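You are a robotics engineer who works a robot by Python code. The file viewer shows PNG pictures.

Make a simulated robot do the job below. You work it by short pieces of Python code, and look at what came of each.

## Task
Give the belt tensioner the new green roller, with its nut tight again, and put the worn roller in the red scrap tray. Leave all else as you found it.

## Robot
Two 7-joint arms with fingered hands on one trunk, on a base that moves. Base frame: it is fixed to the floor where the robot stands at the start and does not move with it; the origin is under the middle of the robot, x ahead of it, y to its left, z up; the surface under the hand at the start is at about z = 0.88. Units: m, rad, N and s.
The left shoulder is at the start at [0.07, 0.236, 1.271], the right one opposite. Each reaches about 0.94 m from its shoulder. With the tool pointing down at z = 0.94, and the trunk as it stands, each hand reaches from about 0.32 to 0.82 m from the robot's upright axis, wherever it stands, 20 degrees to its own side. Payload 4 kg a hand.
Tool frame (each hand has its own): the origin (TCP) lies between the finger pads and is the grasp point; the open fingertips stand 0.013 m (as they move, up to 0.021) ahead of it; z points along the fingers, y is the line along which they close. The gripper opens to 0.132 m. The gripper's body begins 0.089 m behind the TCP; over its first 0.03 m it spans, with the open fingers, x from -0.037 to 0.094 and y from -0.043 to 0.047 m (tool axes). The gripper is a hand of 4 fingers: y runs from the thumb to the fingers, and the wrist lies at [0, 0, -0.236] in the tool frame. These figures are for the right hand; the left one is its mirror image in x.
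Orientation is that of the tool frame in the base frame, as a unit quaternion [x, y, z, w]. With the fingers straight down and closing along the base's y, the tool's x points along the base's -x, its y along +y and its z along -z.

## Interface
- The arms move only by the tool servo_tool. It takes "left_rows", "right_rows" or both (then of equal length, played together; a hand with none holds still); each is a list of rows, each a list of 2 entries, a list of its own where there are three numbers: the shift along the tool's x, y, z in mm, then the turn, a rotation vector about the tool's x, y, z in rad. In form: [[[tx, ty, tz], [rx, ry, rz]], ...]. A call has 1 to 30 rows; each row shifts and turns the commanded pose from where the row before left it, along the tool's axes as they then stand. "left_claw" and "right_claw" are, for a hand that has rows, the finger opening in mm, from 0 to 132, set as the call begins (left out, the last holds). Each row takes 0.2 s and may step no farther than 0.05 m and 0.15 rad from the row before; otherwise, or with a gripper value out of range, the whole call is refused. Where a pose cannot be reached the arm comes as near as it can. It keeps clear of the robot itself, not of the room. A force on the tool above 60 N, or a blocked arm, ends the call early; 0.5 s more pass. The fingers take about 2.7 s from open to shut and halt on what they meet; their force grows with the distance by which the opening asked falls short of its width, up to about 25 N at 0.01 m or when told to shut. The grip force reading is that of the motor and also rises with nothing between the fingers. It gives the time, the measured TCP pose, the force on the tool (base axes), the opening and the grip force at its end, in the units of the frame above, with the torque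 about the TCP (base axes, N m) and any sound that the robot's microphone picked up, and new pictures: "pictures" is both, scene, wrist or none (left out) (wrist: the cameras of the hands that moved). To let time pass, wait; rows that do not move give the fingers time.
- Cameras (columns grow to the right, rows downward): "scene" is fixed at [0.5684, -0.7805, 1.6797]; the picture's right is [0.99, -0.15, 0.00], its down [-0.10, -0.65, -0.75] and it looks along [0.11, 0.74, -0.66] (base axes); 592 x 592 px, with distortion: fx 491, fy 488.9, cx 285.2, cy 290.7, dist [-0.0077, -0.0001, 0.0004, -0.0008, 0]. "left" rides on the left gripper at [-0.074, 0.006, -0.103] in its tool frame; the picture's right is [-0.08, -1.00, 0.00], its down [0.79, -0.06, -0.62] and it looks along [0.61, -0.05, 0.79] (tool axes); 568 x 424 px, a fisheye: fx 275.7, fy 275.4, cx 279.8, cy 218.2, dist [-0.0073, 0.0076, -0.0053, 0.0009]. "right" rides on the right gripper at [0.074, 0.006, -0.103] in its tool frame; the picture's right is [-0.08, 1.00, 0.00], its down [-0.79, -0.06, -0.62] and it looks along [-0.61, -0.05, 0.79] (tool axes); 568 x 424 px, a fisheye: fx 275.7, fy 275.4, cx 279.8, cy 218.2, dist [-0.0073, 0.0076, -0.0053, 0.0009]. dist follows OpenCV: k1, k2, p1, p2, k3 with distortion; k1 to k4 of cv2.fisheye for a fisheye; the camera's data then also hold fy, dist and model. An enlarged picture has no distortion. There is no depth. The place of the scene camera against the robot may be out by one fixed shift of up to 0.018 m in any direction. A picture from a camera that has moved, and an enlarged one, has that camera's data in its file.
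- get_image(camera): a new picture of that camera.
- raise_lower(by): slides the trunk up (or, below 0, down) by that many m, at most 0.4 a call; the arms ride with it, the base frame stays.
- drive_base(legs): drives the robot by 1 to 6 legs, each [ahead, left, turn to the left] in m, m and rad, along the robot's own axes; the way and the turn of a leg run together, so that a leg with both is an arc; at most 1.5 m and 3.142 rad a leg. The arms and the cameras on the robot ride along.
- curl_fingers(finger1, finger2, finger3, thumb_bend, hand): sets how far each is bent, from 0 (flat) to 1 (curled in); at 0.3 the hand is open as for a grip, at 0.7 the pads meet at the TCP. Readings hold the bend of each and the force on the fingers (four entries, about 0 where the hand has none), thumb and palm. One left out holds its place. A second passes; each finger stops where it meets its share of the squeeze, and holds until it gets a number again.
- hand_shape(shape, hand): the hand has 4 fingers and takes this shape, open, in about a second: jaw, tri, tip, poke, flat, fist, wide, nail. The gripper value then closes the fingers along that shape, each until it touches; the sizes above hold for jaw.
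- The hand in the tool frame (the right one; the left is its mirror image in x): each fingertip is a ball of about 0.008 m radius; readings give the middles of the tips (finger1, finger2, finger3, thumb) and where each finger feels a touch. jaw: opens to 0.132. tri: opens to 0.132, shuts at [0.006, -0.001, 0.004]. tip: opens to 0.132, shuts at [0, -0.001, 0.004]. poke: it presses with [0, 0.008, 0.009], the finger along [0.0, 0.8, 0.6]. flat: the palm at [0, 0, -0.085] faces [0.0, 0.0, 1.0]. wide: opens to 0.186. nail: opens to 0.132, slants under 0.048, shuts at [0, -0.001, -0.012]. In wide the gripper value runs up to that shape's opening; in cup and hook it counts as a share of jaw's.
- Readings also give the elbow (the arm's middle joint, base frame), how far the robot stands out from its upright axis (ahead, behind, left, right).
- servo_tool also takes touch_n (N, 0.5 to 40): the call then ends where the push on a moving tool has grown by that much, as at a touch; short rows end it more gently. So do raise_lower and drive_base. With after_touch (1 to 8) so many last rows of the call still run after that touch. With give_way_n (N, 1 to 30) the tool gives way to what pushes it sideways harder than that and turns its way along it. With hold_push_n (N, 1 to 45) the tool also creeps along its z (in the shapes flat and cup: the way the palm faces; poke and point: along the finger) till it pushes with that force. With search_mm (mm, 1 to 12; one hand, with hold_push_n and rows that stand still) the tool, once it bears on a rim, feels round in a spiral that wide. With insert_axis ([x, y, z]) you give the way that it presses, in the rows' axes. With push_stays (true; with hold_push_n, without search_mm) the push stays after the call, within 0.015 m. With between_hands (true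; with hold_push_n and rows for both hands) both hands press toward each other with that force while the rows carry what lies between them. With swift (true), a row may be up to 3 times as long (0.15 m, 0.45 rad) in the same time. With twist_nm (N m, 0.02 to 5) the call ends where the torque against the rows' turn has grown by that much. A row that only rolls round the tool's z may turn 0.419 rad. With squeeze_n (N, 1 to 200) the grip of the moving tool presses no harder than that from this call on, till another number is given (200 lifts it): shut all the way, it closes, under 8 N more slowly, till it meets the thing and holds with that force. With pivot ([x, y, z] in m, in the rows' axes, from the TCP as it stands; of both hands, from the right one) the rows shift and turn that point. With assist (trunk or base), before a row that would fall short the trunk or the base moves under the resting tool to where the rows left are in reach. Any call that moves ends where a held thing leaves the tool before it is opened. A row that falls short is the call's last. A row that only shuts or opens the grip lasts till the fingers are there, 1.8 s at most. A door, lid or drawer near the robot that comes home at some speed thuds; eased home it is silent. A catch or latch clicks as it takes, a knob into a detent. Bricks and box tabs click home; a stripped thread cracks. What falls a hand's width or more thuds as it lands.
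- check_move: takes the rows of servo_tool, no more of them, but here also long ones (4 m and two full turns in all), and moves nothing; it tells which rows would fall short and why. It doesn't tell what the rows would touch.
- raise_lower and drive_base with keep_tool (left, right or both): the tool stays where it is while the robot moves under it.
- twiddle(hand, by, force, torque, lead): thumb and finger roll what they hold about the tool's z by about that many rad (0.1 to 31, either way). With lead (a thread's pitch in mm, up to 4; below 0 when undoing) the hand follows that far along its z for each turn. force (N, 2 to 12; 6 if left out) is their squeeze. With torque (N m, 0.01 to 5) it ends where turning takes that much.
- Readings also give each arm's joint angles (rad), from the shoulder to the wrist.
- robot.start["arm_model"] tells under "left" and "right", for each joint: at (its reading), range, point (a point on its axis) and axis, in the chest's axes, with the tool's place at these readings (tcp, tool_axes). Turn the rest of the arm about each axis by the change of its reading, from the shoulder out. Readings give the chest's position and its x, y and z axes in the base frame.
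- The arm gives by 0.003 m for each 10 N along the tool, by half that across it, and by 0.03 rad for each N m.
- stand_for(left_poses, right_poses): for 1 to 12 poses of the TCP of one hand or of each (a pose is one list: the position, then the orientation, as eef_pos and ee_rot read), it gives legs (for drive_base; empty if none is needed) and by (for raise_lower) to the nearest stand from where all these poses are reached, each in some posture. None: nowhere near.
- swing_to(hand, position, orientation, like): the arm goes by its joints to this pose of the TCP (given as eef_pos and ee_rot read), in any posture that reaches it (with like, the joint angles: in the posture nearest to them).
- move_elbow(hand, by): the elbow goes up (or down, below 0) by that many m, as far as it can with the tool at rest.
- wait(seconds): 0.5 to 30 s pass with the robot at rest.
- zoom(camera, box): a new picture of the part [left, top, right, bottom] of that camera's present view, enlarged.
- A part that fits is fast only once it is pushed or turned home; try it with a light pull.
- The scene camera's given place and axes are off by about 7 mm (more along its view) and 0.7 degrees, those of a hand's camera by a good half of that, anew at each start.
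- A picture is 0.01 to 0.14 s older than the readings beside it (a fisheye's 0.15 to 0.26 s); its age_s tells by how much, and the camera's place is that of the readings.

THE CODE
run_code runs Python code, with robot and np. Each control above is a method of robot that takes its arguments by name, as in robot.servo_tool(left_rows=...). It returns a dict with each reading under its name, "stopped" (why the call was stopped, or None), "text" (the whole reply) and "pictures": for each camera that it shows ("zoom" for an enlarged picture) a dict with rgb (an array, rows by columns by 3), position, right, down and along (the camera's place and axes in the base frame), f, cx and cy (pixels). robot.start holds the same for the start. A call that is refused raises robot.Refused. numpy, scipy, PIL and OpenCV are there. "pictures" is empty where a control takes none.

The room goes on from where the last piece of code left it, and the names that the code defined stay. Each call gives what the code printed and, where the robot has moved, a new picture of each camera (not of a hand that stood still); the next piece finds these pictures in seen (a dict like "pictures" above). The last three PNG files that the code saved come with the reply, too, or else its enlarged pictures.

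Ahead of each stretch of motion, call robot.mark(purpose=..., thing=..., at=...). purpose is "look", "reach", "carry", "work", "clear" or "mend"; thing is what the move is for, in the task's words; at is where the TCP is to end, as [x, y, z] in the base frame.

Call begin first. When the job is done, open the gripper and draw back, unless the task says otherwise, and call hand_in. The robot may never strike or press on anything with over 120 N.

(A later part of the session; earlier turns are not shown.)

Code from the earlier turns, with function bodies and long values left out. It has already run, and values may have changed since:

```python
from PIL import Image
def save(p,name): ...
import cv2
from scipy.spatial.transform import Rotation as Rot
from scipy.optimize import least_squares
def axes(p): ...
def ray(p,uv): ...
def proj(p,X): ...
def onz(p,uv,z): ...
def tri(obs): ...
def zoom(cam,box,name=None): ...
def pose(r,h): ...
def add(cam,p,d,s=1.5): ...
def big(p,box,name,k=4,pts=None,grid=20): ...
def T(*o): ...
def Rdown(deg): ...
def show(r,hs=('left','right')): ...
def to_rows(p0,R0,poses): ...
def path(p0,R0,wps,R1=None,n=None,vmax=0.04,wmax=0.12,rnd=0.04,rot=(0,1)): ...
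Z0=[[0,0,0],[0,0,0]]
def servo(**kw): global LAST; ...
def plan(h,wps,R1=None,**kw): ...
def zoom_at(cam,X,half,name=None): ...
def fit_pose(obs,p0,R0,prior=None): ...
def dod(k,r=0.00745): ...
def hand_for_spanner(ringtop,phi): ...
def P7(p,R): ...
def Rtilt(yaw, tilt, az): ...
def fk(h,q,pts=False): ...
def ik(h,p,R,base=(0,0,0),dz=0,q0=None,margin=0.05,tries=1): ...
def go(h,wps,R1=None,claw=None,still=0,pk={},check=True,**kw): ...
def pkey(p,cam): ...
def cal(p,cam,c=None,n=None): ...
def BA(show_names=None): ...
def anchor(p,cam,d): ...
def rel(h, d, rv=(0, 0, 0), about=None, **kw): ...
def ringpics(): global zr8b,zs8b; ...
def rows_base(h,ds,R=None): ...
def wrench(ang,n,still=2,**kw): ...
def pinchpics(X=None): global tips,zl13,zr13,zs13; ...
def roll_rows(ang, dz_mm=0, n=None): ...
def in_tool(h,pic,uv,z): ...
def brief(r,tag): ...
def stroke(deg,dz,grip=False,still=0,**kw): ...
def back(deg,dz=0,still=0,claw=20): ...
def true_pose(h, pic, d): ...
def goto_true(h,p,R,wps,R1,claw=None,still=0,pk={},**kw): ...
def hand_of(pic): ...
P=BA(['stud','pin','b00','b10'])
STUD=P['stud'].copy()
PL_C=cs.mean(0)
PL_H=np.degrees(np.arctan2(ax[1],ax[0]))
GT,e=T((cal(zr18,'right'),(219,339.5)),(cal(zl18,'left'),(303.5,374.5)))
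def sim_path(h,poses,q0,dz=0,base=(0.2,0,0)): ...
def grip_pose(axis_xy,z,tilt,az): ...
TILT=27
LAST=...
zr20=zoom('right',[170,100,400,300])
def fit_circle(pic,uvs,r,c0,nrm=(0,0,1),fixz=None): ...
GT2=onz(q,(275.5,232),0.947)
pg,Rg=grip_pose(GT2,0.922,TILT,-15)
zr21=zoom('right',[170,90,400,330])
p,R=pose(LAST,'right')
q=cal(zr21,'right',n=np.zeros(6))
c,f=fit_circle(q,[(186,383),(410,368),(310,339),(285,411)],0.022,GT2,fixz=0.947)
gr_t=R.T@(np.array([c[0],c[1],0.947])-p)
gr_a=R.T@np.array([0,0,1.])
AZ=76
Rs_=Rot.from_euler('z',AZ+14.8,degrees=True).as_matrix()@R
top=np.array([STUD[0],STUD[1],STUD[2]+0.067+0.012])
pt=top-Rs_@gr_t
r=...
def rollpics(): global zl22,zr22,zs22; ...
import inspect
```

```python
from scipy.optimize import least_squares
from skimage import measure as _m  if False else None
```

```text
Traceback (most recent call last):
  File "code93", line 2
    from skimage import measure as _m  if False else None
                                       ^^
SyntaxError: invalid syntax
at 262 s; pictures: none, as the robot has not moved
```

```python
from scipy.optimize import least_squares
from scipy.ndimage import map_coordinates, gaussian_filter
def green_edge(z,step=6,bright=70):
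    im=np.asarray(z['rgb']).astype(float); g=im[...,1]-0.5*(im[...,0]+im[...,2]); 
    m=((im[...,1]>1.35*im[...,0])&(im[...,1]>1.25*im[...,2])&(im[...,1]>30)).astype(np.uint8)
    m=cv2.morphologyEx(m,cv2.MORPH_OPEN,np.ones((3,3)))
    n,lab,st,_=cv2.connectedComponentsWithStats(m); k=1+np.argmax(st[1:,4]); m=(lab==k).astype(np.uint8)
    c=max(cv2.findContours(m,cv2.RETR_EXTERNAL,cv2.CHAIN_APPROX_NONE)[0],key=len)[:,0].astype(float)
    ms=gaussian_filter(m.astype(float),3); gy,gx=np.gradient(ms); R_=im[...,0]; out=[]
    for q in c[::step]:
        nn=-np.array([gx[int(q[1]),int(q[0])],gy[int(q[1]),int(q[0])]]); nn/=np.linalg.norm(nn)+1e-9
        s=np.linspace(-5,6,45); pr=map_coordinates(R_,[q[1]+s*nn[1],q[0]+s*nn[0]],order=1)
        col=im[int(round(np.clip(q[1]+6*nn[1],0,im.shape[0]-1))),int(round(np.clip(q[0]+6*nn[0],0,im.shape[1]-1)))]
        if pr[-1]<bright+40 or col[0]-col[2]<25 or col[0]>1.6*col[1]: continue
        h=(pr[:4].mean()+pr[-4:].mean())/2; i=np.argmax(pr>h); 
        if i==0: continue
        t=s[i-1]+(h-pr[i-1])/(pr[i]-pr[i-1])*(s[i]-s[i-1]); out.append(q+t*nn)
    return np.array(out)
E={'right':green_edge(zr22),'scene':green_edge(zs22),'left':green_edge(zl22)}
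for (c_,e),z,n in zip(E.items(),(zr22,zs22,zl22),'abc'):
    print(c_,len(e)); big(z,[140,100,440,520],n+'.png',3,pts=e)
```

```text
right 50
scene 33
left 46
at 262 s; pictures: a.png, b.png, c.png
```

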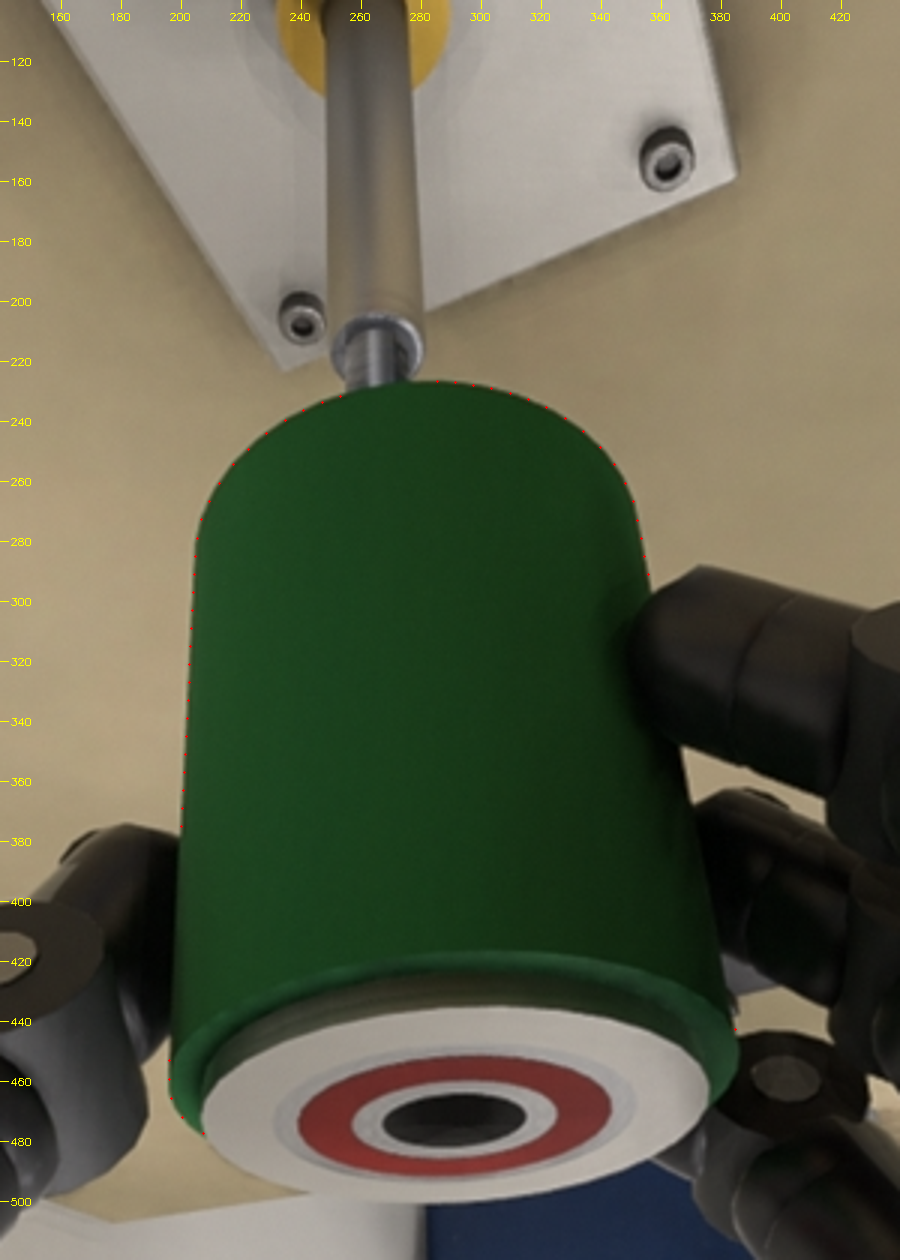

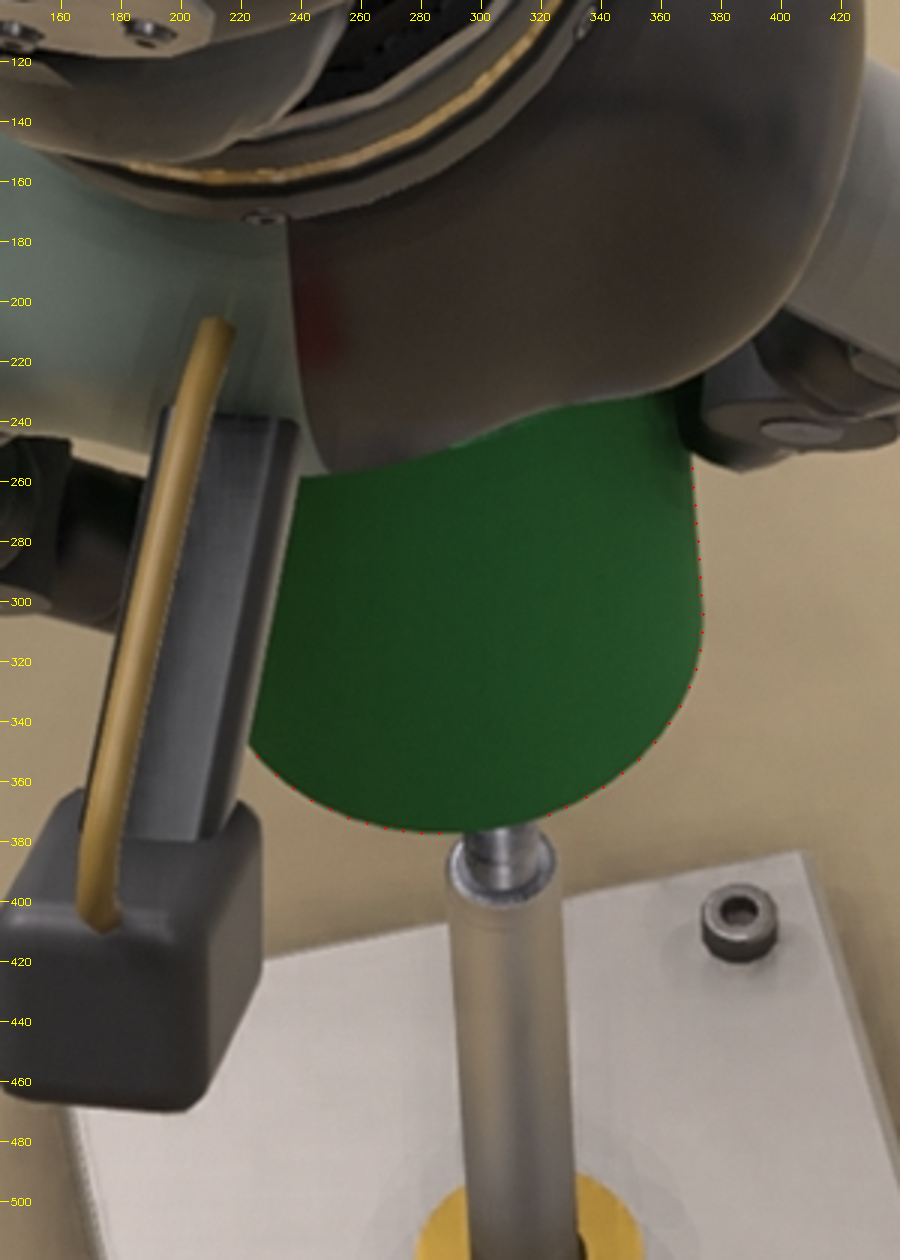

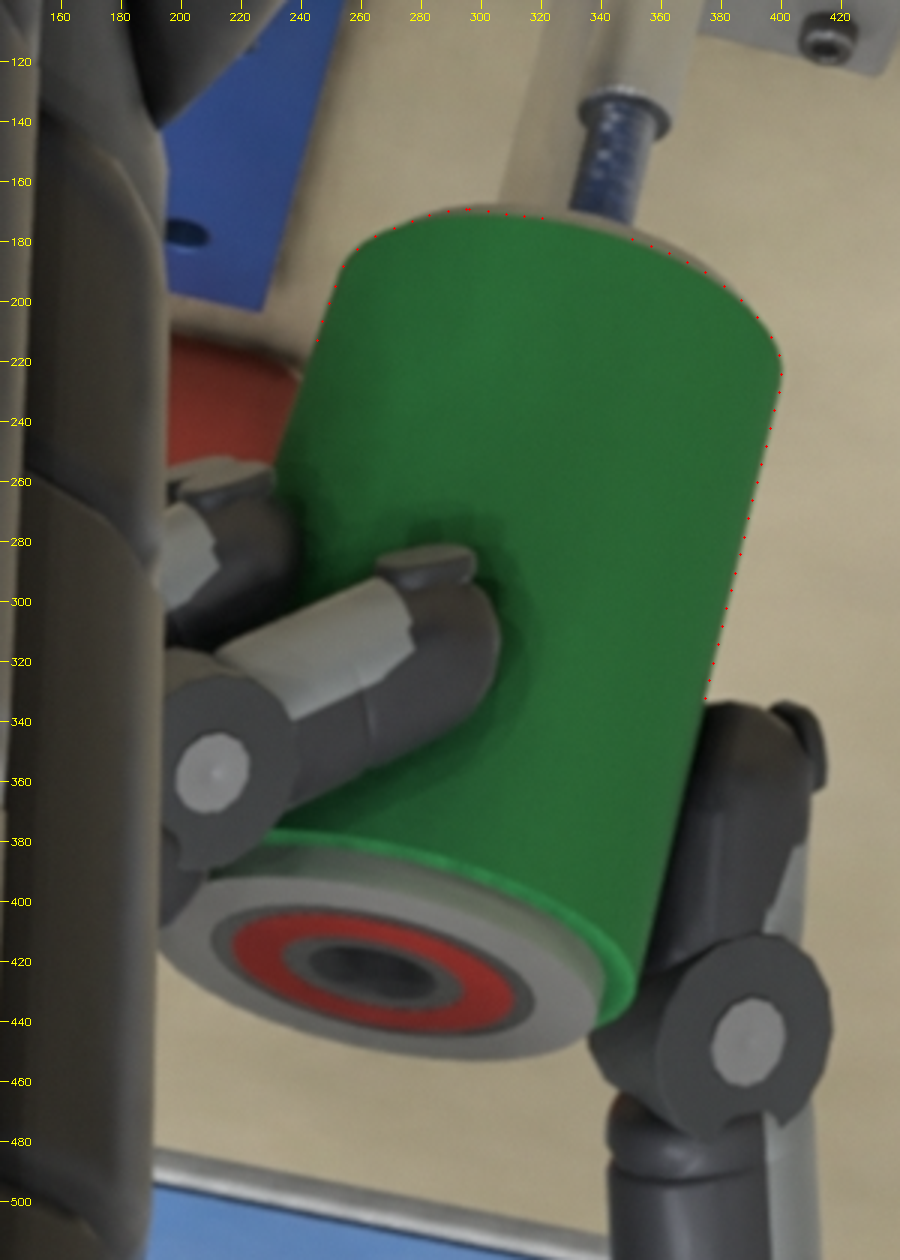

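```python
def red_edge(z,c0):
    im=np.asarray(z['rgb']).astype(float); s=im[...,0]-0.5*(im[...,1]+im[...,2])
    m=(s>0.5*np.percentile(s[int(c0[1])-25:int(c0[1])+25,int(c0[0])-55:int(c0[0])+55],90)).astype(np.uint8)
    M=np.zeros_like(m); M[int(c0[1])-35:int(c0[1])+35,int(c0[0])-65:int(c0[0])+65]=1; m*=M
    c=max(cv2.findContours(m,cv2.RETR_EXTERNAL,cv2.CHAIN_APPROX_NONE)[0],key=len)[:,0].astype(float)
    return c[::6]
RE={'right':red_edge(zr22,(291,473)),'left':red_edge(zl22,(263,422))}
Z={'right':zr22,'scene':zs22,'left':zl22}
AN={'right':{'sh':(265.3,215.7),'pin':(159.5,36),'b01':(362,154),'b11':(240.5,207.5)},
    'scene':{'sh':(307,387.5),'pin':(348,533.5),'b11':(386.3,403)},
    'left':{'sh':(347.7,138.3),'b00':(267,76),'b10':(415.5,114)}}
P['b11']=P['b10']+P['b01']-P['b00']
def ray_cyl(o,d,c,a,r,L,e):
    # signed distance of a ray from a cylinder with rounded edges; c top centre of the green tyre
    t0=(c-a*L/2-o)@d; t=t0+np.linspace(-0.06,0.06,481); X=o+t[:,None]*d-(c-a*L/2); h=X@a; rho=np.linalg.norm(X-h[:,None]*a,axis=1)
    q=np.stack([rho-(r-e),np.abs(h)-(L/2-e)],1); sd=np.linalg.norm(np.maximum(q,0),axis=1)+np.minimum(q.max(1),0)-e
    return sd.min()
def fit_roller(Z,E,RE,AN,x0,free_dim=True,dims=None):
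    cams=list(Z)
    def unpack(x):
        t=x[:3]; a=np.array([x[3],x[4],1.]); a/=np.linalg.norm(a); return t,a,x[5],x[6],x[7],x[8],x[9],{c:x[10+6*i:16+6*i] for i,c in enumerate(cams)}
    def res(x):
        t,a,r,L,gap,rr,zsh,N=unpack(x); out=[]
        for c in cams:
            q=cal(Z[c],c,n=N[c])
            for uv in E.get(c,[]):
                o,d=ray(q,uv); out.append(ray_cyl(o,d,t-a*gap,a,r,L,0.0008)/0.0003)
            for uv in RE.get(c,[]):
                o,d=ray(q,uv); X=o+d*((t-o)@a)/(d@a); out.append((np.linalg.norm(X-t)-rr)/0.0008)
            for k,uv in AN[c].items():
                X=np.r_[STUD[:2],zsh] if k=='sh' else P[k]; dist=np.linalg.norm(X-q['position'])
                out+=list((proj(q,X)-uv)*dist/q['f']/(0.0001 if k=='sh' else 0.0004))
            out+=list(N[c][:3]/0.0007)+list(N[c][3:]/0.003)
        out+=[(gap-0.0035)/0.002,(zsh-0.970)/0.002]
        if dims is not None: out+=list((np.array([r,L,gap,rr,zsh])-dims)/0.00005)
        return np.array(out)
    s=least_squares(res,np.r_[x0,np.zeros(6*len(cams))],x_scale=0.001,loss='soft_l1',diff_step=None)
    t,a,r,L,gap,rr,zsh,N=unpack(s.x); C=np.linalg.pinv(s.jac.T@s.jac); sd=np.sqrt(np.diag(C))
    b=t-a*(L+2*gap)
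    print('top',t,'axis',a,'r,L,gap,rr,zsh',np.round([r,L,gap,rr,zsh],4),'bottom',b,'\nbottom-stud',(b-STUD)*1e3,'top-stud',(t-STUD)*1e3,'sd',np.round(sd[:10]*1e3,2),'rms',np.sqrt(np.mean(s.fun**2)))
    for c in cams: print(c,np.round(N[c]*1e3,1))
    return t,a,b,s
t,a,b,s=fit_roller(Z,E,RE,AN,np.r_[0.591,-0.211,1.067,0,0,0.025,0.06,0.0035,0.014,0.970])
print(np.round(s.fun,1))
```

```text
top [ 0.5897 -0.2095  1.0682] axis [-0.033  -0.0548  0.998 ] r,L,gap,rr,zsh [0.0249 0.064  0.0029 0.0136 0.9704] bottom [ 0.592  -0.2056  0.9986] 
bottom-stud [-2.2713  5.9074  9.7201] top-stud [-4.574   2.0886 79.2916] sd [0.24 0.2  0.3  2.89 3.13 0.06 0.37 0.34 0.11 0.24] rms 0.48182631435907747
right [ 0.8  3.3 -0.6  1.7 -2.  -2.5]
scene [ 0.3  0.1 -0.  -0.5  1.1  5.4]
left [-0.4  0.   0.4 -0.6 -1.1  1.5]
[ 0.   0.2  0.   0.2  0.2  0.1  0.3  0.2  0.2  0.3  0.1  0.   0.1  0.1  0.1  0.1  0.2  0.1  0.1  0.1  0.1  0.   0.   0.1 -0.   0.1  0.1  0.1 -0.   0.4  0.4
 -0.5  0.3 -0.2 -0.2 -0.2 -0.2 -0.  -0.   0.   0.1  0.2  0.   0.1  0.1  0.   0.   0.   0.   0.1  0.1 -0.3  0.2  0.1 -0.4  0.   0.1 -0.  -0.  -0.1  0.  -0.1
 -0.2 -0.2  0.3  0.4 -0.2 -0.5 -0.5 -0.2  0.4  0.2  0.3 -0.2 -0.3 -0.  -0.3 -0.   0.1  0.   0.1 -0.1  0.2  0.1 -0.3  0.1  0.  -1.9 -0.4  0.1 -0.5  0.5  0.4
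 -0.9 -0.8  1.2  4.7 -0.8  0.6 -0.7 -0.8  0.1 -0.1 -0.1 -0.1 -0.1  0.  -0.1 -0.  -0.2 -0.1 -0.2 -0.1 -0.3 -0.3 -0.2 -0.3 -0.  -0.3 -0.4 -0.1 -0.3 -0.2 -0.3
 -0.4 -0.4 -0.4 -0.2 -0.3 -0.1 -0.1 -0.1 -0.   0.  -1.8 -0.7 -0.3 -0.9 -1.2 -0.1  0.4  0.2 -0.  -0.2  0.4  1.8  1.3  1.   0.5  0.  -0.5 -0.3 -0.2 -0.  -0.
  0.1  0.1 -0.   0.   0.1  0.1  0.1  0.1  0.   0.1  0.1  0.1  0.1  0.1  0.1  0.1  0.2  0.1  0.1  0.1  0.1 -0.  -0.1 -0.3 -0.5 -0.2 -0.   0.2  0.2  0.2 -0.1
 -0.1 -0.5 -0.5 -0.3  0.4  1.2  0.2 -0.  -0.   0.1  0.4  0.1  0.6  0.  -0.2 -0.2  0.3 -0.1 -0.1  0.2 -0.2 -0.3  0.1  0.1  0.3  0.1  0.2 -0.  -0.1 -0.2  0.1
 -0.   0.1 -0.3  0.4  0.5 -0.1 -0.4 -0.3  0.1  0.2 -0.1  0.3  0.  -0.1  0.6 -0.6  0.   0.5 -0.2 -0.4  0.5 -0.3  0.2]
at 262 s; pictures: none, as the robot has not moved
```

```python
p,R=pose(LAST,'right')
gr_t=R.T@(t-p); gr_a=R.T@a; print(gr_t,gr_a)
rv=np.cross(a,[0,0,1]); d=np.r_[STUD[:2],0.9915]-b
Q=Rot.from_rotvec(rv).as_matrix(); pe=b+Q@(p-b)+d
robot.mark(purpose='carry',thing='new green roller',at=[float(pe[0]),float(pe[1]),0.948])
r=rel('right',d,rv,about=b,still=4,pk=dict(vmax=0.004,wmax=0.025),touch_n=4); brief(r,'over')
def rollpics2():
    global Z,E,RE
    p,R=pose(LAST,'right'); t=p+R@gr_t; b=t-R@gr_a*0.070; print('expected top',t,'bottom',b)
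    Z={'right':zoom('right',[150,20,420,300]),'scene':zoom_at('scene',STUD+[0,0,0.0],50),'left':zoom_at('left',(t+b)/2-[0,0,0.03],55)}
    E={c:green_edge(z) for c,z in Z.items()}
    RE={c:red_edge(Z[c],proj(cal(Z[c],c),t)) for c in ('right','left')}
    for (c_,z),n in zip(Z.items(),'abc'):
        big(z,[100,0,480,568],n+'.png',2,pts=[proj(cal(z,c_),X) for X in (t,np.r_[STUD[:2],0.9704],P['pin'],P['b00'],P['b01'],P['b10'],P['b11'])]+list(E[c_])+list(RE.get(c_,[])))
        print(c_,{k:np.round(proj(cal(z,c_),X),1) for k,X in dict(sh=np.r_[STUD[:2],0.9704],pin=P['pin'],b00=P['b00'],b01=P['b01'],b10=P['b10'],b11=P['b11']).items()})
rollpics2()
```

```text
[-0.0056  0.0036 -0.0224] [-0.3938  0.0085 -0.9192]
t 264.1 stopped: None
right [ 0.5984 -0.2089  1.0389] yaw 75.63 z [ 0.0904  0.3878 -0.9173] F [0.8, 0.1, -2.0] T [0.0, -0.02, -0.01] w 0.0376 gf 17.9 ff [6.7, 6.3, 3.7, 0.0, 15.9, 0.1]
   tips [[0.0227, 0.029, 0.0043], [0.0, 0.0317, 0.0052], [-0.0226, 0.0201, 0.0048], [-0.0014, -0.0275, 0.0039]] q [2.183, 1.244, -2.056, 2.395, -1.089, 0.274, -0.113]
   | left_mean force: [-0.11, 0.1, -0.73]
   | left_touch: [[-0.0227, 0.0061, 0.0039], [0.0003, 0.0057, 0.0049], [0.023, 0.0056, 0.0048], [-0.0002, -0.0074, 0.0043]]
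   | right_mean force: [-0.14, -0.08, -3.0]
   | right_touch: [[0.0198, 0.025, 0.0067], [0.0005, 0.027, 0.0037], [-0.0195, 0.0158, 0.0031], [0.0026, -0.021, 0.0033]]
   | right joints allow a turn about the tool's z of: [2.967, -2.793]
over t 264.1 None [ 0.5984 -0.2089  1.0389] yaw 75.6 w 0.0376 F [0.8, 0.1, -2.0] T [0.0, -0.02, -0.01] ff [6.7, 6.3, 3.7, 0.0, 15.9, 0.1] [[0.0198, 0.025, 0.0067], [0.0005, 0.027, 0.0037], [-0.0195, 0.0158, 0.0031], [0.0026, -0.021, 0.0033]] q5,7 -1.089 -0.113 
expected top [ 0.5941 -0.2117  1.0617] bottom [ 0.5943 -0.2114  0.9917]
right {'sh': array([276.2, 244.4]), 'pin': array([180.6,  76.6]), 'b00': array([ 244.1, -269. ]), 'b01': array([365.2, 185.2]), 'b10': array([ 49. , -95.7]), 'b11': array([245.9, 236.6])}
scene {'sh': array([295.7, 335. ]), 'pin': array([336.2, 480.3]), 'b00': array([254.9, 738.8]), 'b01': array([177.2, 391.4]), 'b10': array([471.7, 689.2]), 'b11': array([374.1, 351. ])}
left {'sh': array([328.7, 183.7]), 'pin': array([294.4, 274. ]), 'b00': array([253.8, 125.6]), 'b01': array([307.8, -56.1]), 'b10': array([391.9, 161.7]), 'b11': array([469.1,  -9.4])}
at 264 s; pictures: scene, right, a.png, b.png, c.png
```

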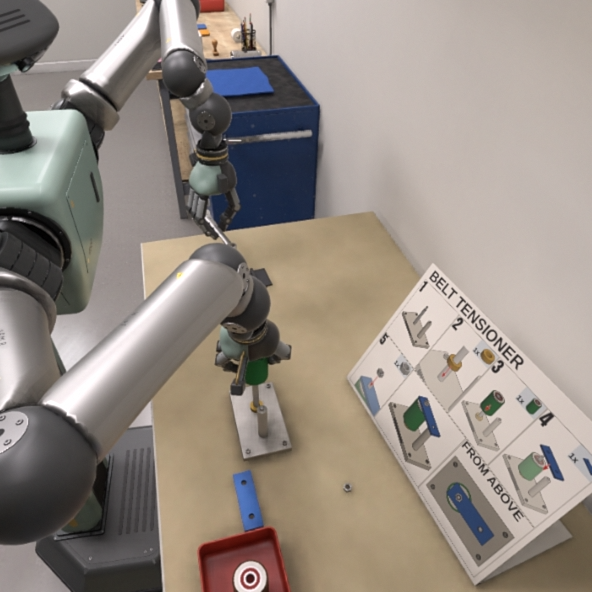

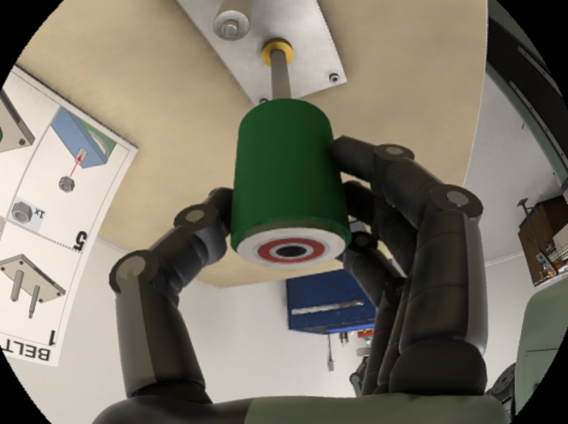

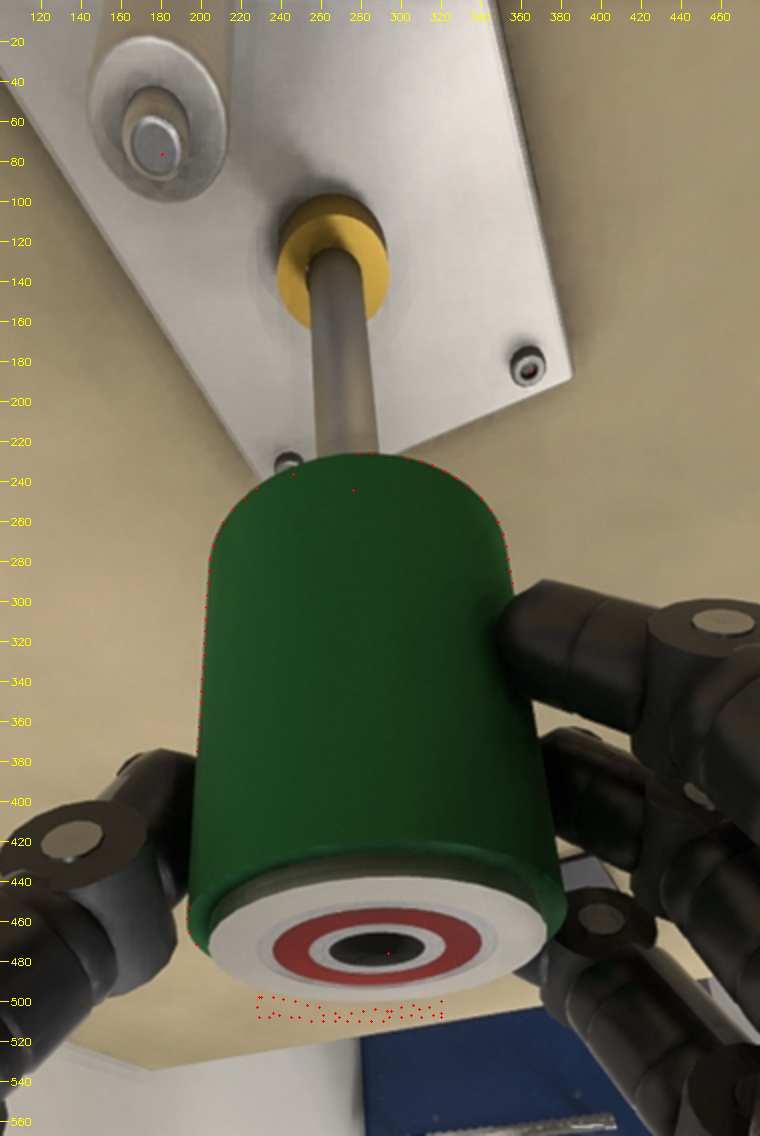

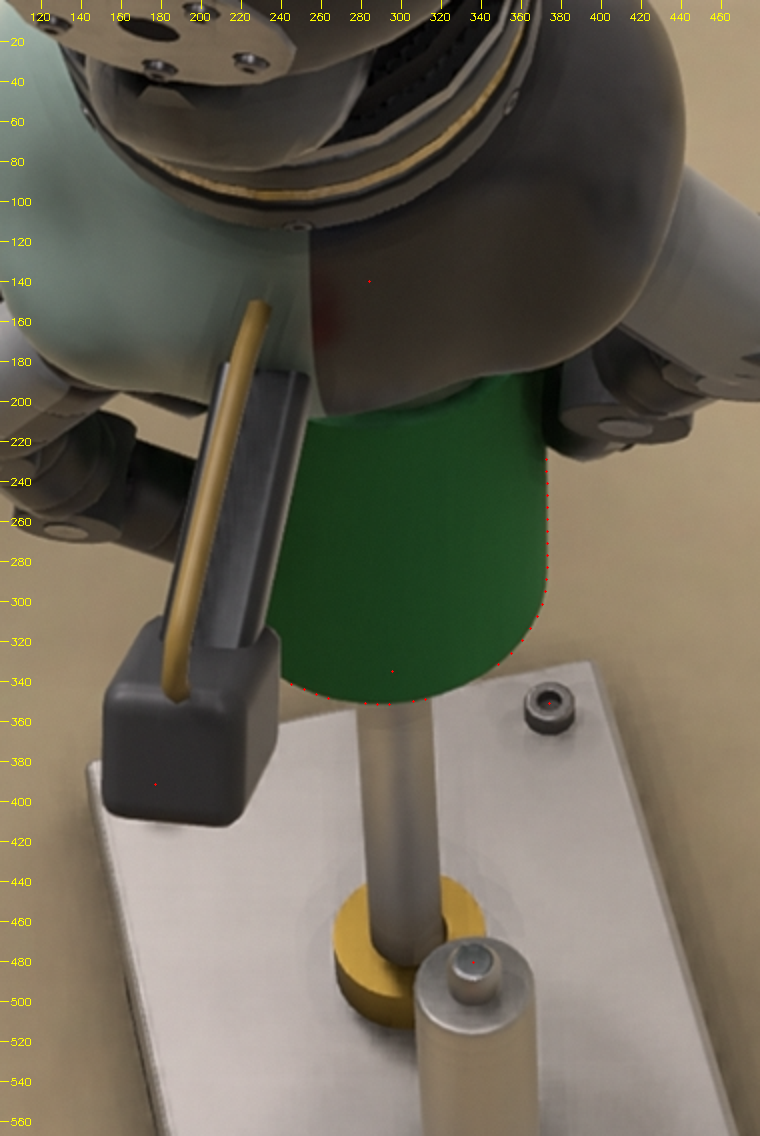

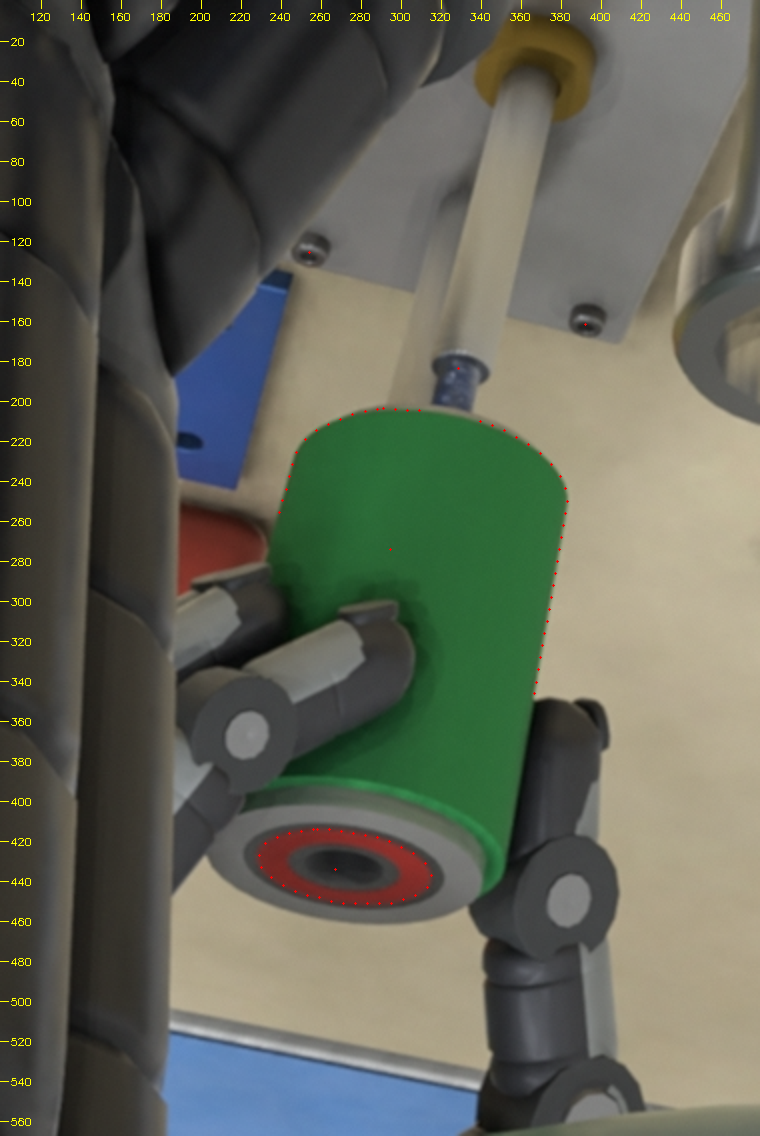

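```python
def red_edge(z,c0):
    im=np.asarray(z['rgb']).astype(float); m=((im[...,0]>1.55*im[...,1])&(im[...,0]>60)).astype(np.uint8)
    M=np.zeros_like(m); M[int(c0[1])-35:int(c0[1])+35,int(c0[0])-65:int(c0[0])+65]=1; m*=M
    c=max(cv2.findContours(m,cv2.RETR_EXTERNAL,cv2.CHAIN_APPROX_NONE)[0],key=len)[:,0].astype(float)
    return c[::6]
RE={'right':red_edge(Z['right'],(288,473)),'left':red_edge(Z['left'],(271,432))}
AN={'right':{'pin':(177.3,71),'b01':(363.5,183.5)},
    'scene':{'pin':(336.2,480.5),'b11':(374.3,350.5)},
    'left':{'sh':(329.3,183.7),'b00':(254.5,125.3),'b10':(393,161.3)}}
t,a,b,s=fit_roller(Z,E,RE,AN,np.r_[0.594,-0.211,1.061,0,0,0.0249,0.064,0.003,0.0136,0.9704],dims=np.array([0.0249,0.064,0.0029,0.0136,0.9704]))
p,R=pose(LAST,'right'); print(R.T@(t-p),R.T@a)
# lateral check: shaft and roller centre lines in the right and scene pictures
for c in ('right','scene','left'):
    i=list(Z).index(c); q=cal(Z[c],c,n=s.x[10+6*i:16+6*i])
    big(Z[c],[200,100,400,420] if c!='scene' else [200,260,400,520],c+'.png',4,pts=[proj(q,np.r_[STUD[:2],zz]) for zz in np.arange(0.90,1.07,0.005)])
```

```text
top [ 0.5953 -0.2111  1.0613] axis [0.018  0.0099 0.9998] r,L,gap,rr,zsh [0.0249 0.064  0.0029 0.0136 0.9704] bottom [ 0.5941 -0.2118  0.9916] 
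bottom-stud [-0.2432 -0.207   2.7131] top-stud [ 1.0156  0.4863 72.4787] sd [0.23 0.25 0.17 2.85 3.3  0.04 0.05 0.05 0.05 0.05] rms 0.2908408284599483
right [ 0.4  0.5  0.7 -0.4  1.7 -0.6]
scene [ 0.1 -0.1  0.  -0.1  0.5  1.8]
left [-0.  -0.   0.4 -0.2 -0.7 -0. ]
[-0.0063  0.0026 -0.0217] [-0.4109 -0.0071 -0.9116]
at 264 s; pictures: right.png, scene.png, left.png
```

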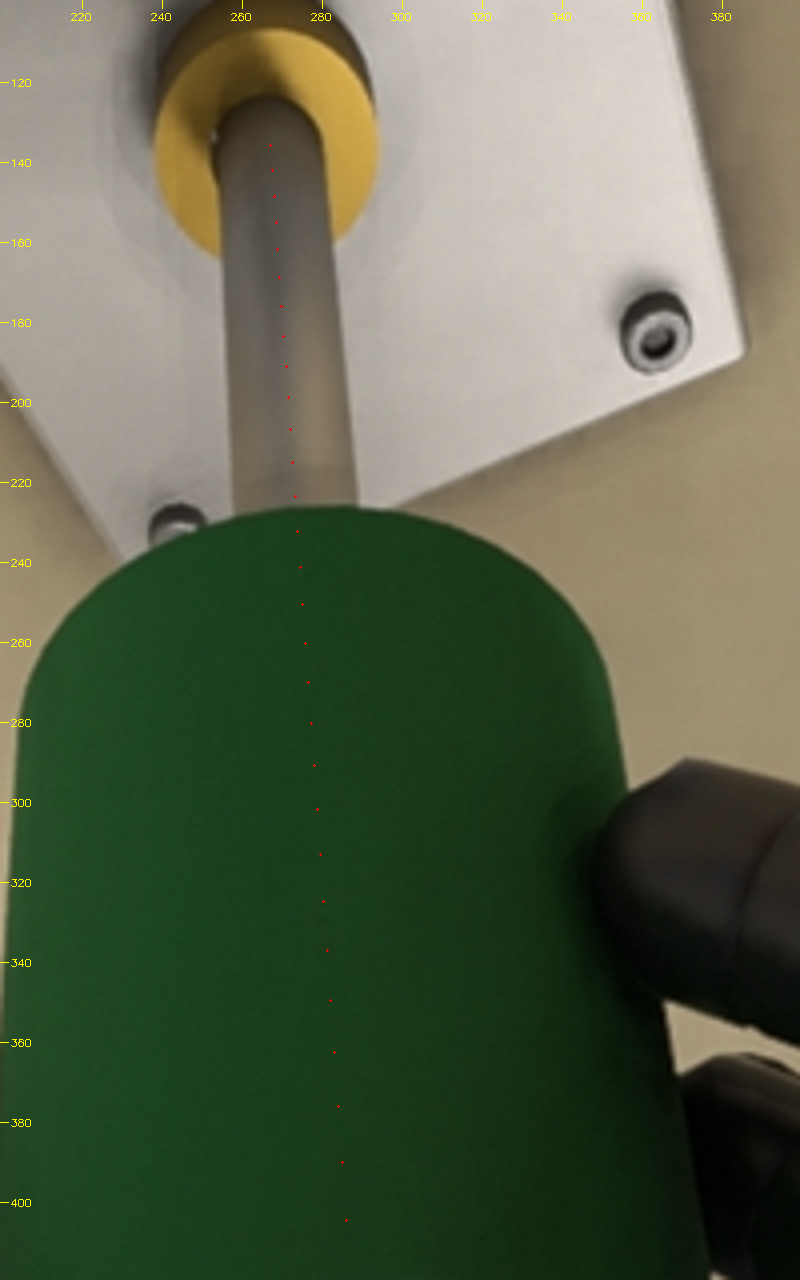

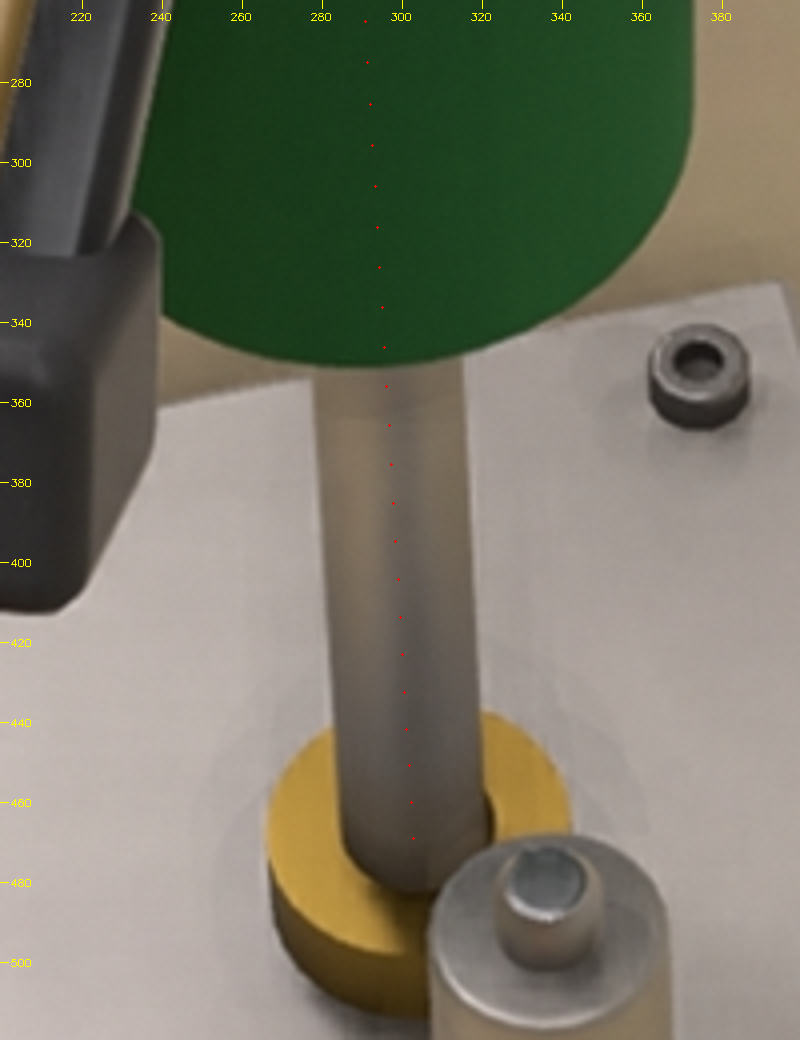

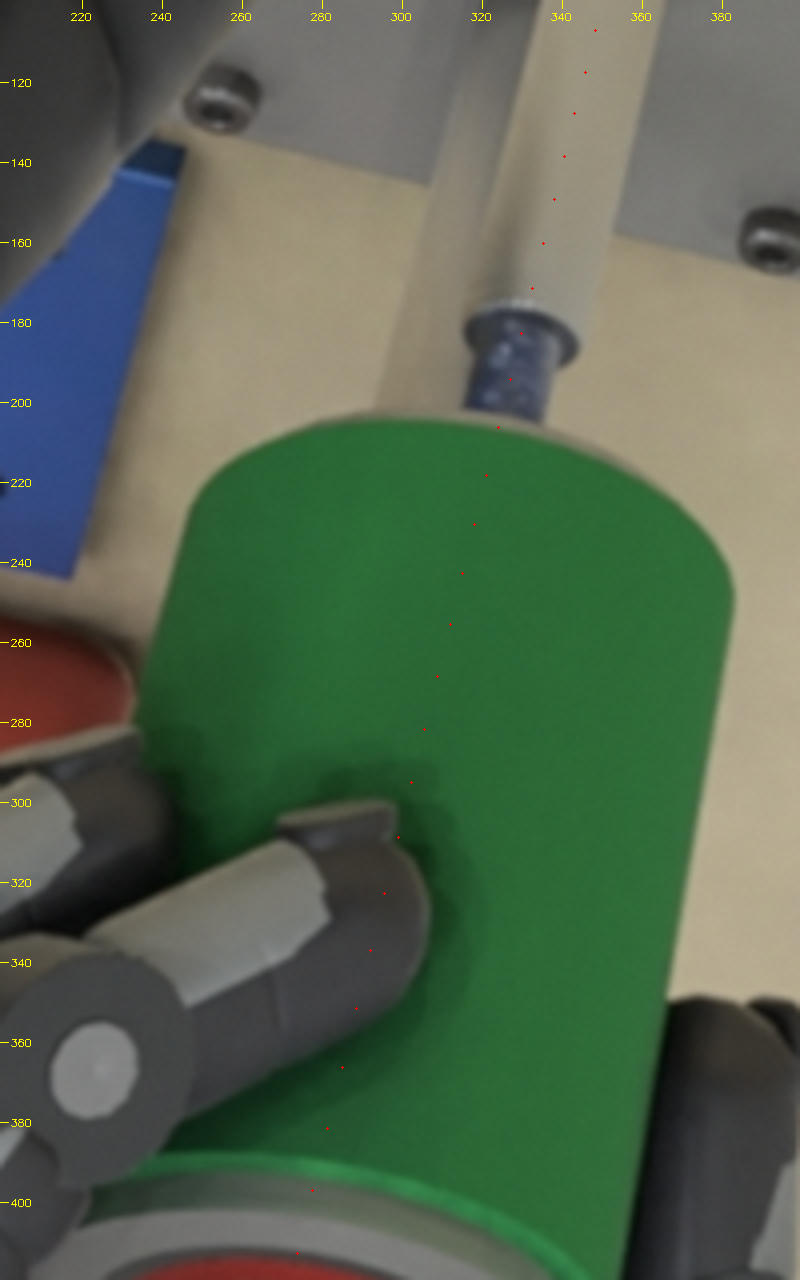

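```python
p,R=pose(LAST,'right'); gr_t=R.T@(t-p); gr_a=R.T@a
rv=0.85*np.cross(a,[0,0,1]); Q=Rot.from_rotvec(rv).as_matrix(); d=np.r_[STUD[:2]-b[:2],0]
poses=[]
dzs=np.cumsum([2,3,4,4,3,2,2,2,2,3,4]+[5]*11+[3,2,2,1.5,1.5])*1e-3; print(dzs[-1],len(dzs))
for i,dz in enumerate(dzs):
    w=min(1,(i+1)/3); Qi=Rot.from_rotvec(rv*w).as_matrix()
    poses.append((b+Qi@(p-b)+d*w-[0,0,dz],Qi@R))
rows=to_rows(p,R,poses)
print(robot.check_move(right_rows=rows)['text'])
r=servo(right_rows=rows+[Z0]*2,touch_n=5); brief(r,'down'); print(r['right_mean force'] if 'right_mean force' in r else '')
p,R=pose(LAST,'right'); print('bottom',p+R@gr_t-R@gr_a*0.0698)
zoom_at('left',STUD-[0,0,0.04],55,'c.png'); zoom_at('scene',STUD-[0,0,0.04],50,'b.png');
```

```text
0.096 27
every row is in reach
right fingertips at the last pose, as now bent (base frame): [[0.566, -0.221, 0.929], [0.568, -0.2, 0.938], [0.585, -0.182, 0.947], [0.626, -0.215, 0.939]]
down t 270.0 stopped in row 27 (right hand): the force on the tool changed by as much as was asked; the commanded pose now lies on the row's line, as far along as the tool got [ 0.5981 -0.2096  0.947 ] yaw 75.8 w 0.0369 F [-0.2, 1.9, -2.2] T [0.02, 0.04, -0.03] ff [7.6, 6.2, 4.3, 0.0, 14.6, 0.1] [[0.0192, 0.0258, 0.0068], [0.0007, 0.0266, 0.0034], [-0.0181, 0.0155, 0.004], [0.0019, -0.0208, 0.0029]] q5,7 -0.925 -0.272 

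bottom [ 0.5945 -0.2121  0.8996]
at 270 s; pictures: scene, right, c.png, b.png
```

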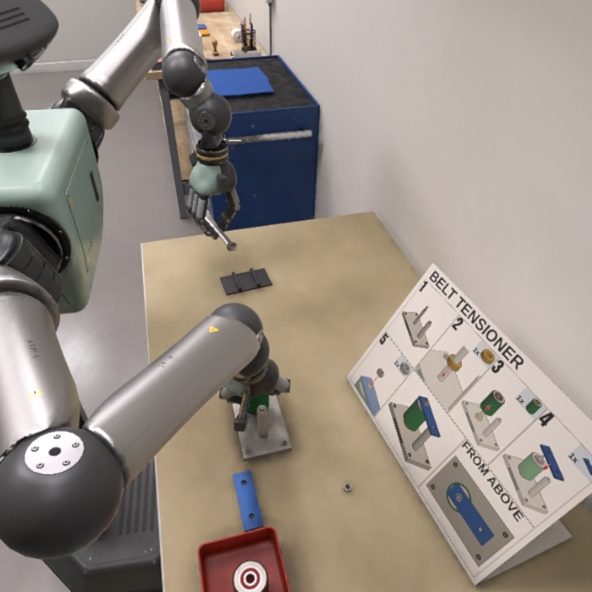

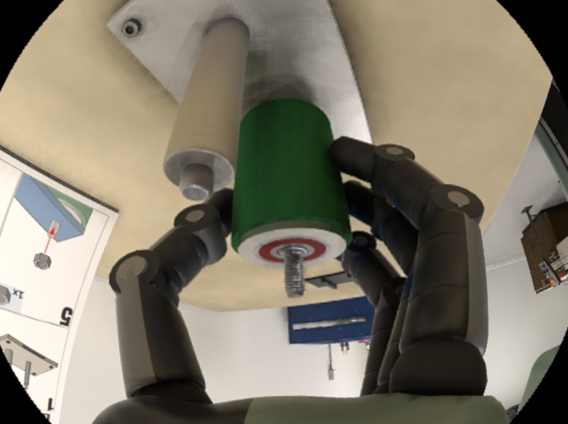

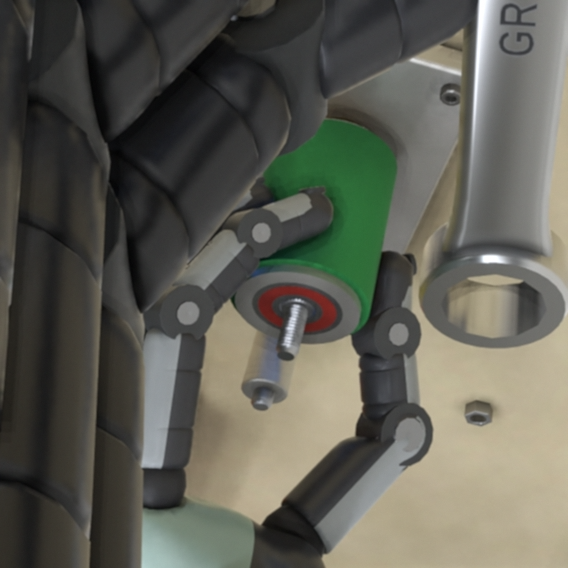

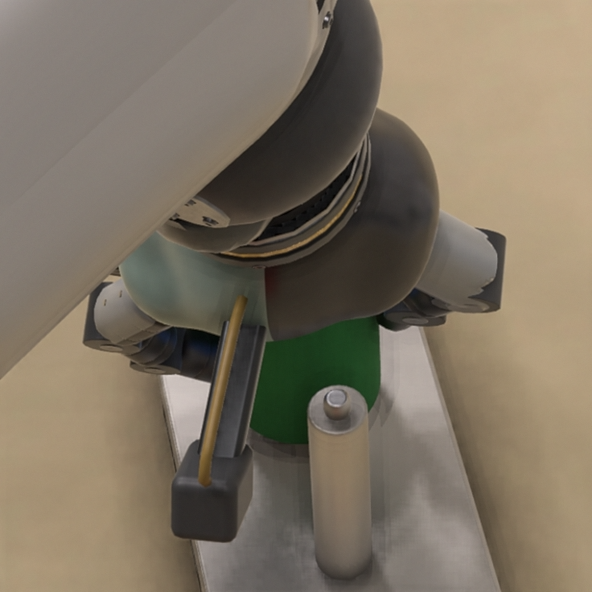

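```python
p,R=pose(LAST,'right')
robot.mark(purpose='clear',thing='new green roller',at=[float(p[0]),float(p[1]),1.03])
r=servo(right_rows=[Z0],right_claw=68); brief(r,'open'); print(r['right_fingertips'])
p,R=pose(LAST,'right')
wps=[p+[0,-0.002,0.085],np.r_[PL_C[0]+0.004,PL_C[1]+0.035,1.032],np.r_[PL_C[:2],0.955]]
pp=path(p,R,wps,Rdown(PL_H),vmax=0.03,rot=(0.2,0.9),rnd=0.05)
tips=np.array(r['right_fingertips'])
for q,Rq in pp: 
    X=q+tips@Rq.T; print(np.round(q,3),'low',np.round(X[:,2].min()-0.008,3),'d roller',np.round(np.linalg.norm(X[:,:2]-STUD[:2],axis=1),3),'d post',np.round(np.linalg.norm(X[:,:2]-P['pin'][:2],axis=1).min(),3))
print(robot.check_move(right_rows=to_rows(p,R,pp))['text'])
```

```text
open t 271.7 None [ 0.5976 -0.2094  0.9468] yaw 75.8 w 0.0691 F [0.7, 0.6, 0.7] T [0.01, -0.01, 0.04] ff [0.0, 0.0, 0.0, 0.1, 0.0, 0.1] None q5,7 -0.925 -0.272 
[[0.0227, 0.0428, 0.0054], [-0.0004, 0.0444, 0.0057], [-0.0235, 0.0423, 0.0054], [-0.0005, -0.0433, 0.003]]
[ 0.598 -0.21   0.955] low 0.933 d roller [0.043 0.042 0.048 0.046] d post 0.066
[ 0.598 -0.21   0.975] low 0.953 d roller [0.043 0.042 0.047 0.046] d post 0.066
[ 0.597 -0.214  1.004] low 0.981 d roller [0.045 0.041 0.045 0.046] d post 0.062
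[ 0.593 -0.232  1.026] low 1.004 d roller [0.056 0.045 0.04  0.049] d post 0.048
[ 0.586 -0.259  1.032] low 1.011 d roller [0.081 0.065 0.05  0.063] d post 0.03
[ 0.58  -0.287  1.032] low 1.013 d roller [0.11  0.091 0.073 0.084] d post 0.03
[ 0.573 -0.316  1.031] low 1.013 d roller [0.14  0.121 0.101 0.107] d post 0.048
[ 0.568 -0.343  1.022] low 1.005 d roller [0.169 0.149 0.128 0.13 ] d post 0.07
[ 0.564 -0.363  1.002] low 0.987 d roller [0.191 0.172 0.151 0.149] d post 0.089
[ 0.562 -0.377  0.976] low 0.963 d roller [0.206 0.187 0.166 0.16 ] d post 0.1
[ 0.561 -0.384  0.96 ] low 0.947 d roller [0.213 0.193 0.173 0.167] d post 0.107
[ 0.561 -0.387  0.955] low 0.941 d roller [0.215 0.196 0.175 0.17 ] d post 0.11
every row is in reach
right fingertips at the last pose, as now bent (base frame): [[0.521, -0.414, 0.951], [0.517, -0.392, 0.951], [0.517, -0.369, 0.95], [0.604, -0.382, 0.953]]
at 272 s; pictures: scene, right
```

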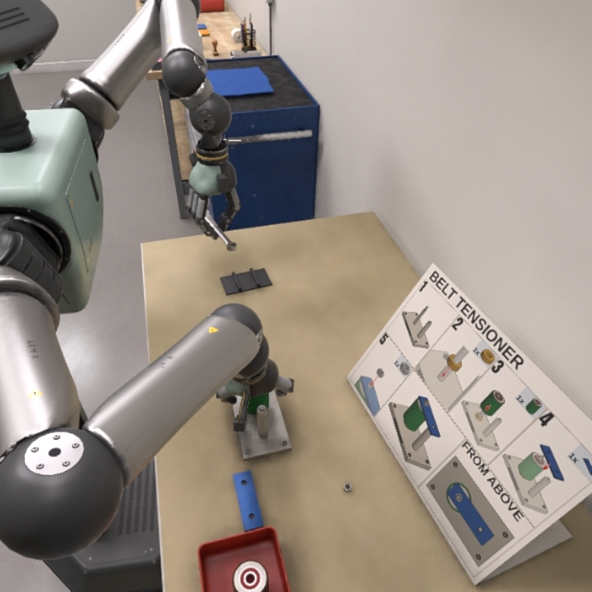

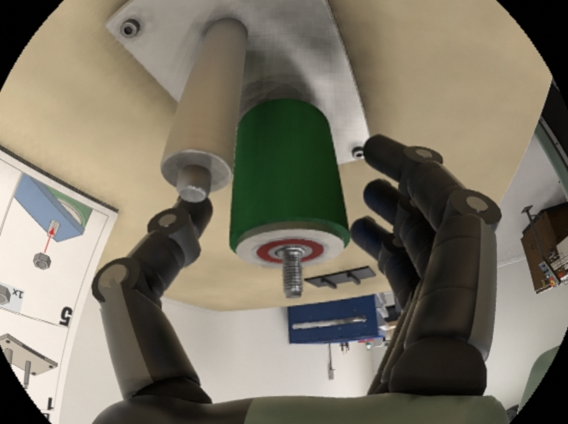

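```python
rows=to_rows(p,R,pp)
robot.mark(purpose='reach',thing='blue plate of the tensioner',at=[float(PL_C[0]),float(PL_C[1]),0.88])
r=servo(right_rows=rows); brief(r,'over plate')
LAST=robot.hand_shape(shape='nail',hand='right'); print(LAST['right_fingertips'],LAST['right_grip_width'])
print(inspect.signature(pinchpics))
zr=zoom_at('right',np.r_[PL_C[:2],0.886],110); zs=zoom_at('scene',np.r_[PL_C[:2],0.886],50); 
u=np.array([np.cos(np.radians(PL_H)),np.sin(np.radians(PL_H)),0]); v=np.array([-u[1],u[0],0]); c=np.r_[PL_C[:2],0.886]
cs=[c+u*0.05*i+v*0.01575*j for i in(-1,1) for j in (-1,1)]+[c+u*0.032,c-u*0.029,c]
big(zr,[0,0,568,568],'a.png',2,pts=[proj(cal(zr,'right'),X) for X in cs]); big(zs,[0,0,592,592],'b.png',2,pts=[proj(cal(zs,'scene'),X) for X in cs])
```

```text
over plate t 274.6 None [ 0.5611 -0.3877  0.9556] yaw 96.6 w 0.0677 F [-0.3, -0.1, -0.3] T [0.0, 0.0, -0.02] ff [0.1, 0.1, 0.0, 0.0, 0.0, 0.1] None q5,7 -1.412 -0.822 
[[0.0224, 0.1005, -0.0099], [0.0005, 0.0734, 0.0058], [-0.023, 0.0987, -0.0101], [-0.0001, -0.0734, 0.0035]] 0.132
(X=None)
at 276 s; pictures: scene, right, a.png, b.png
```

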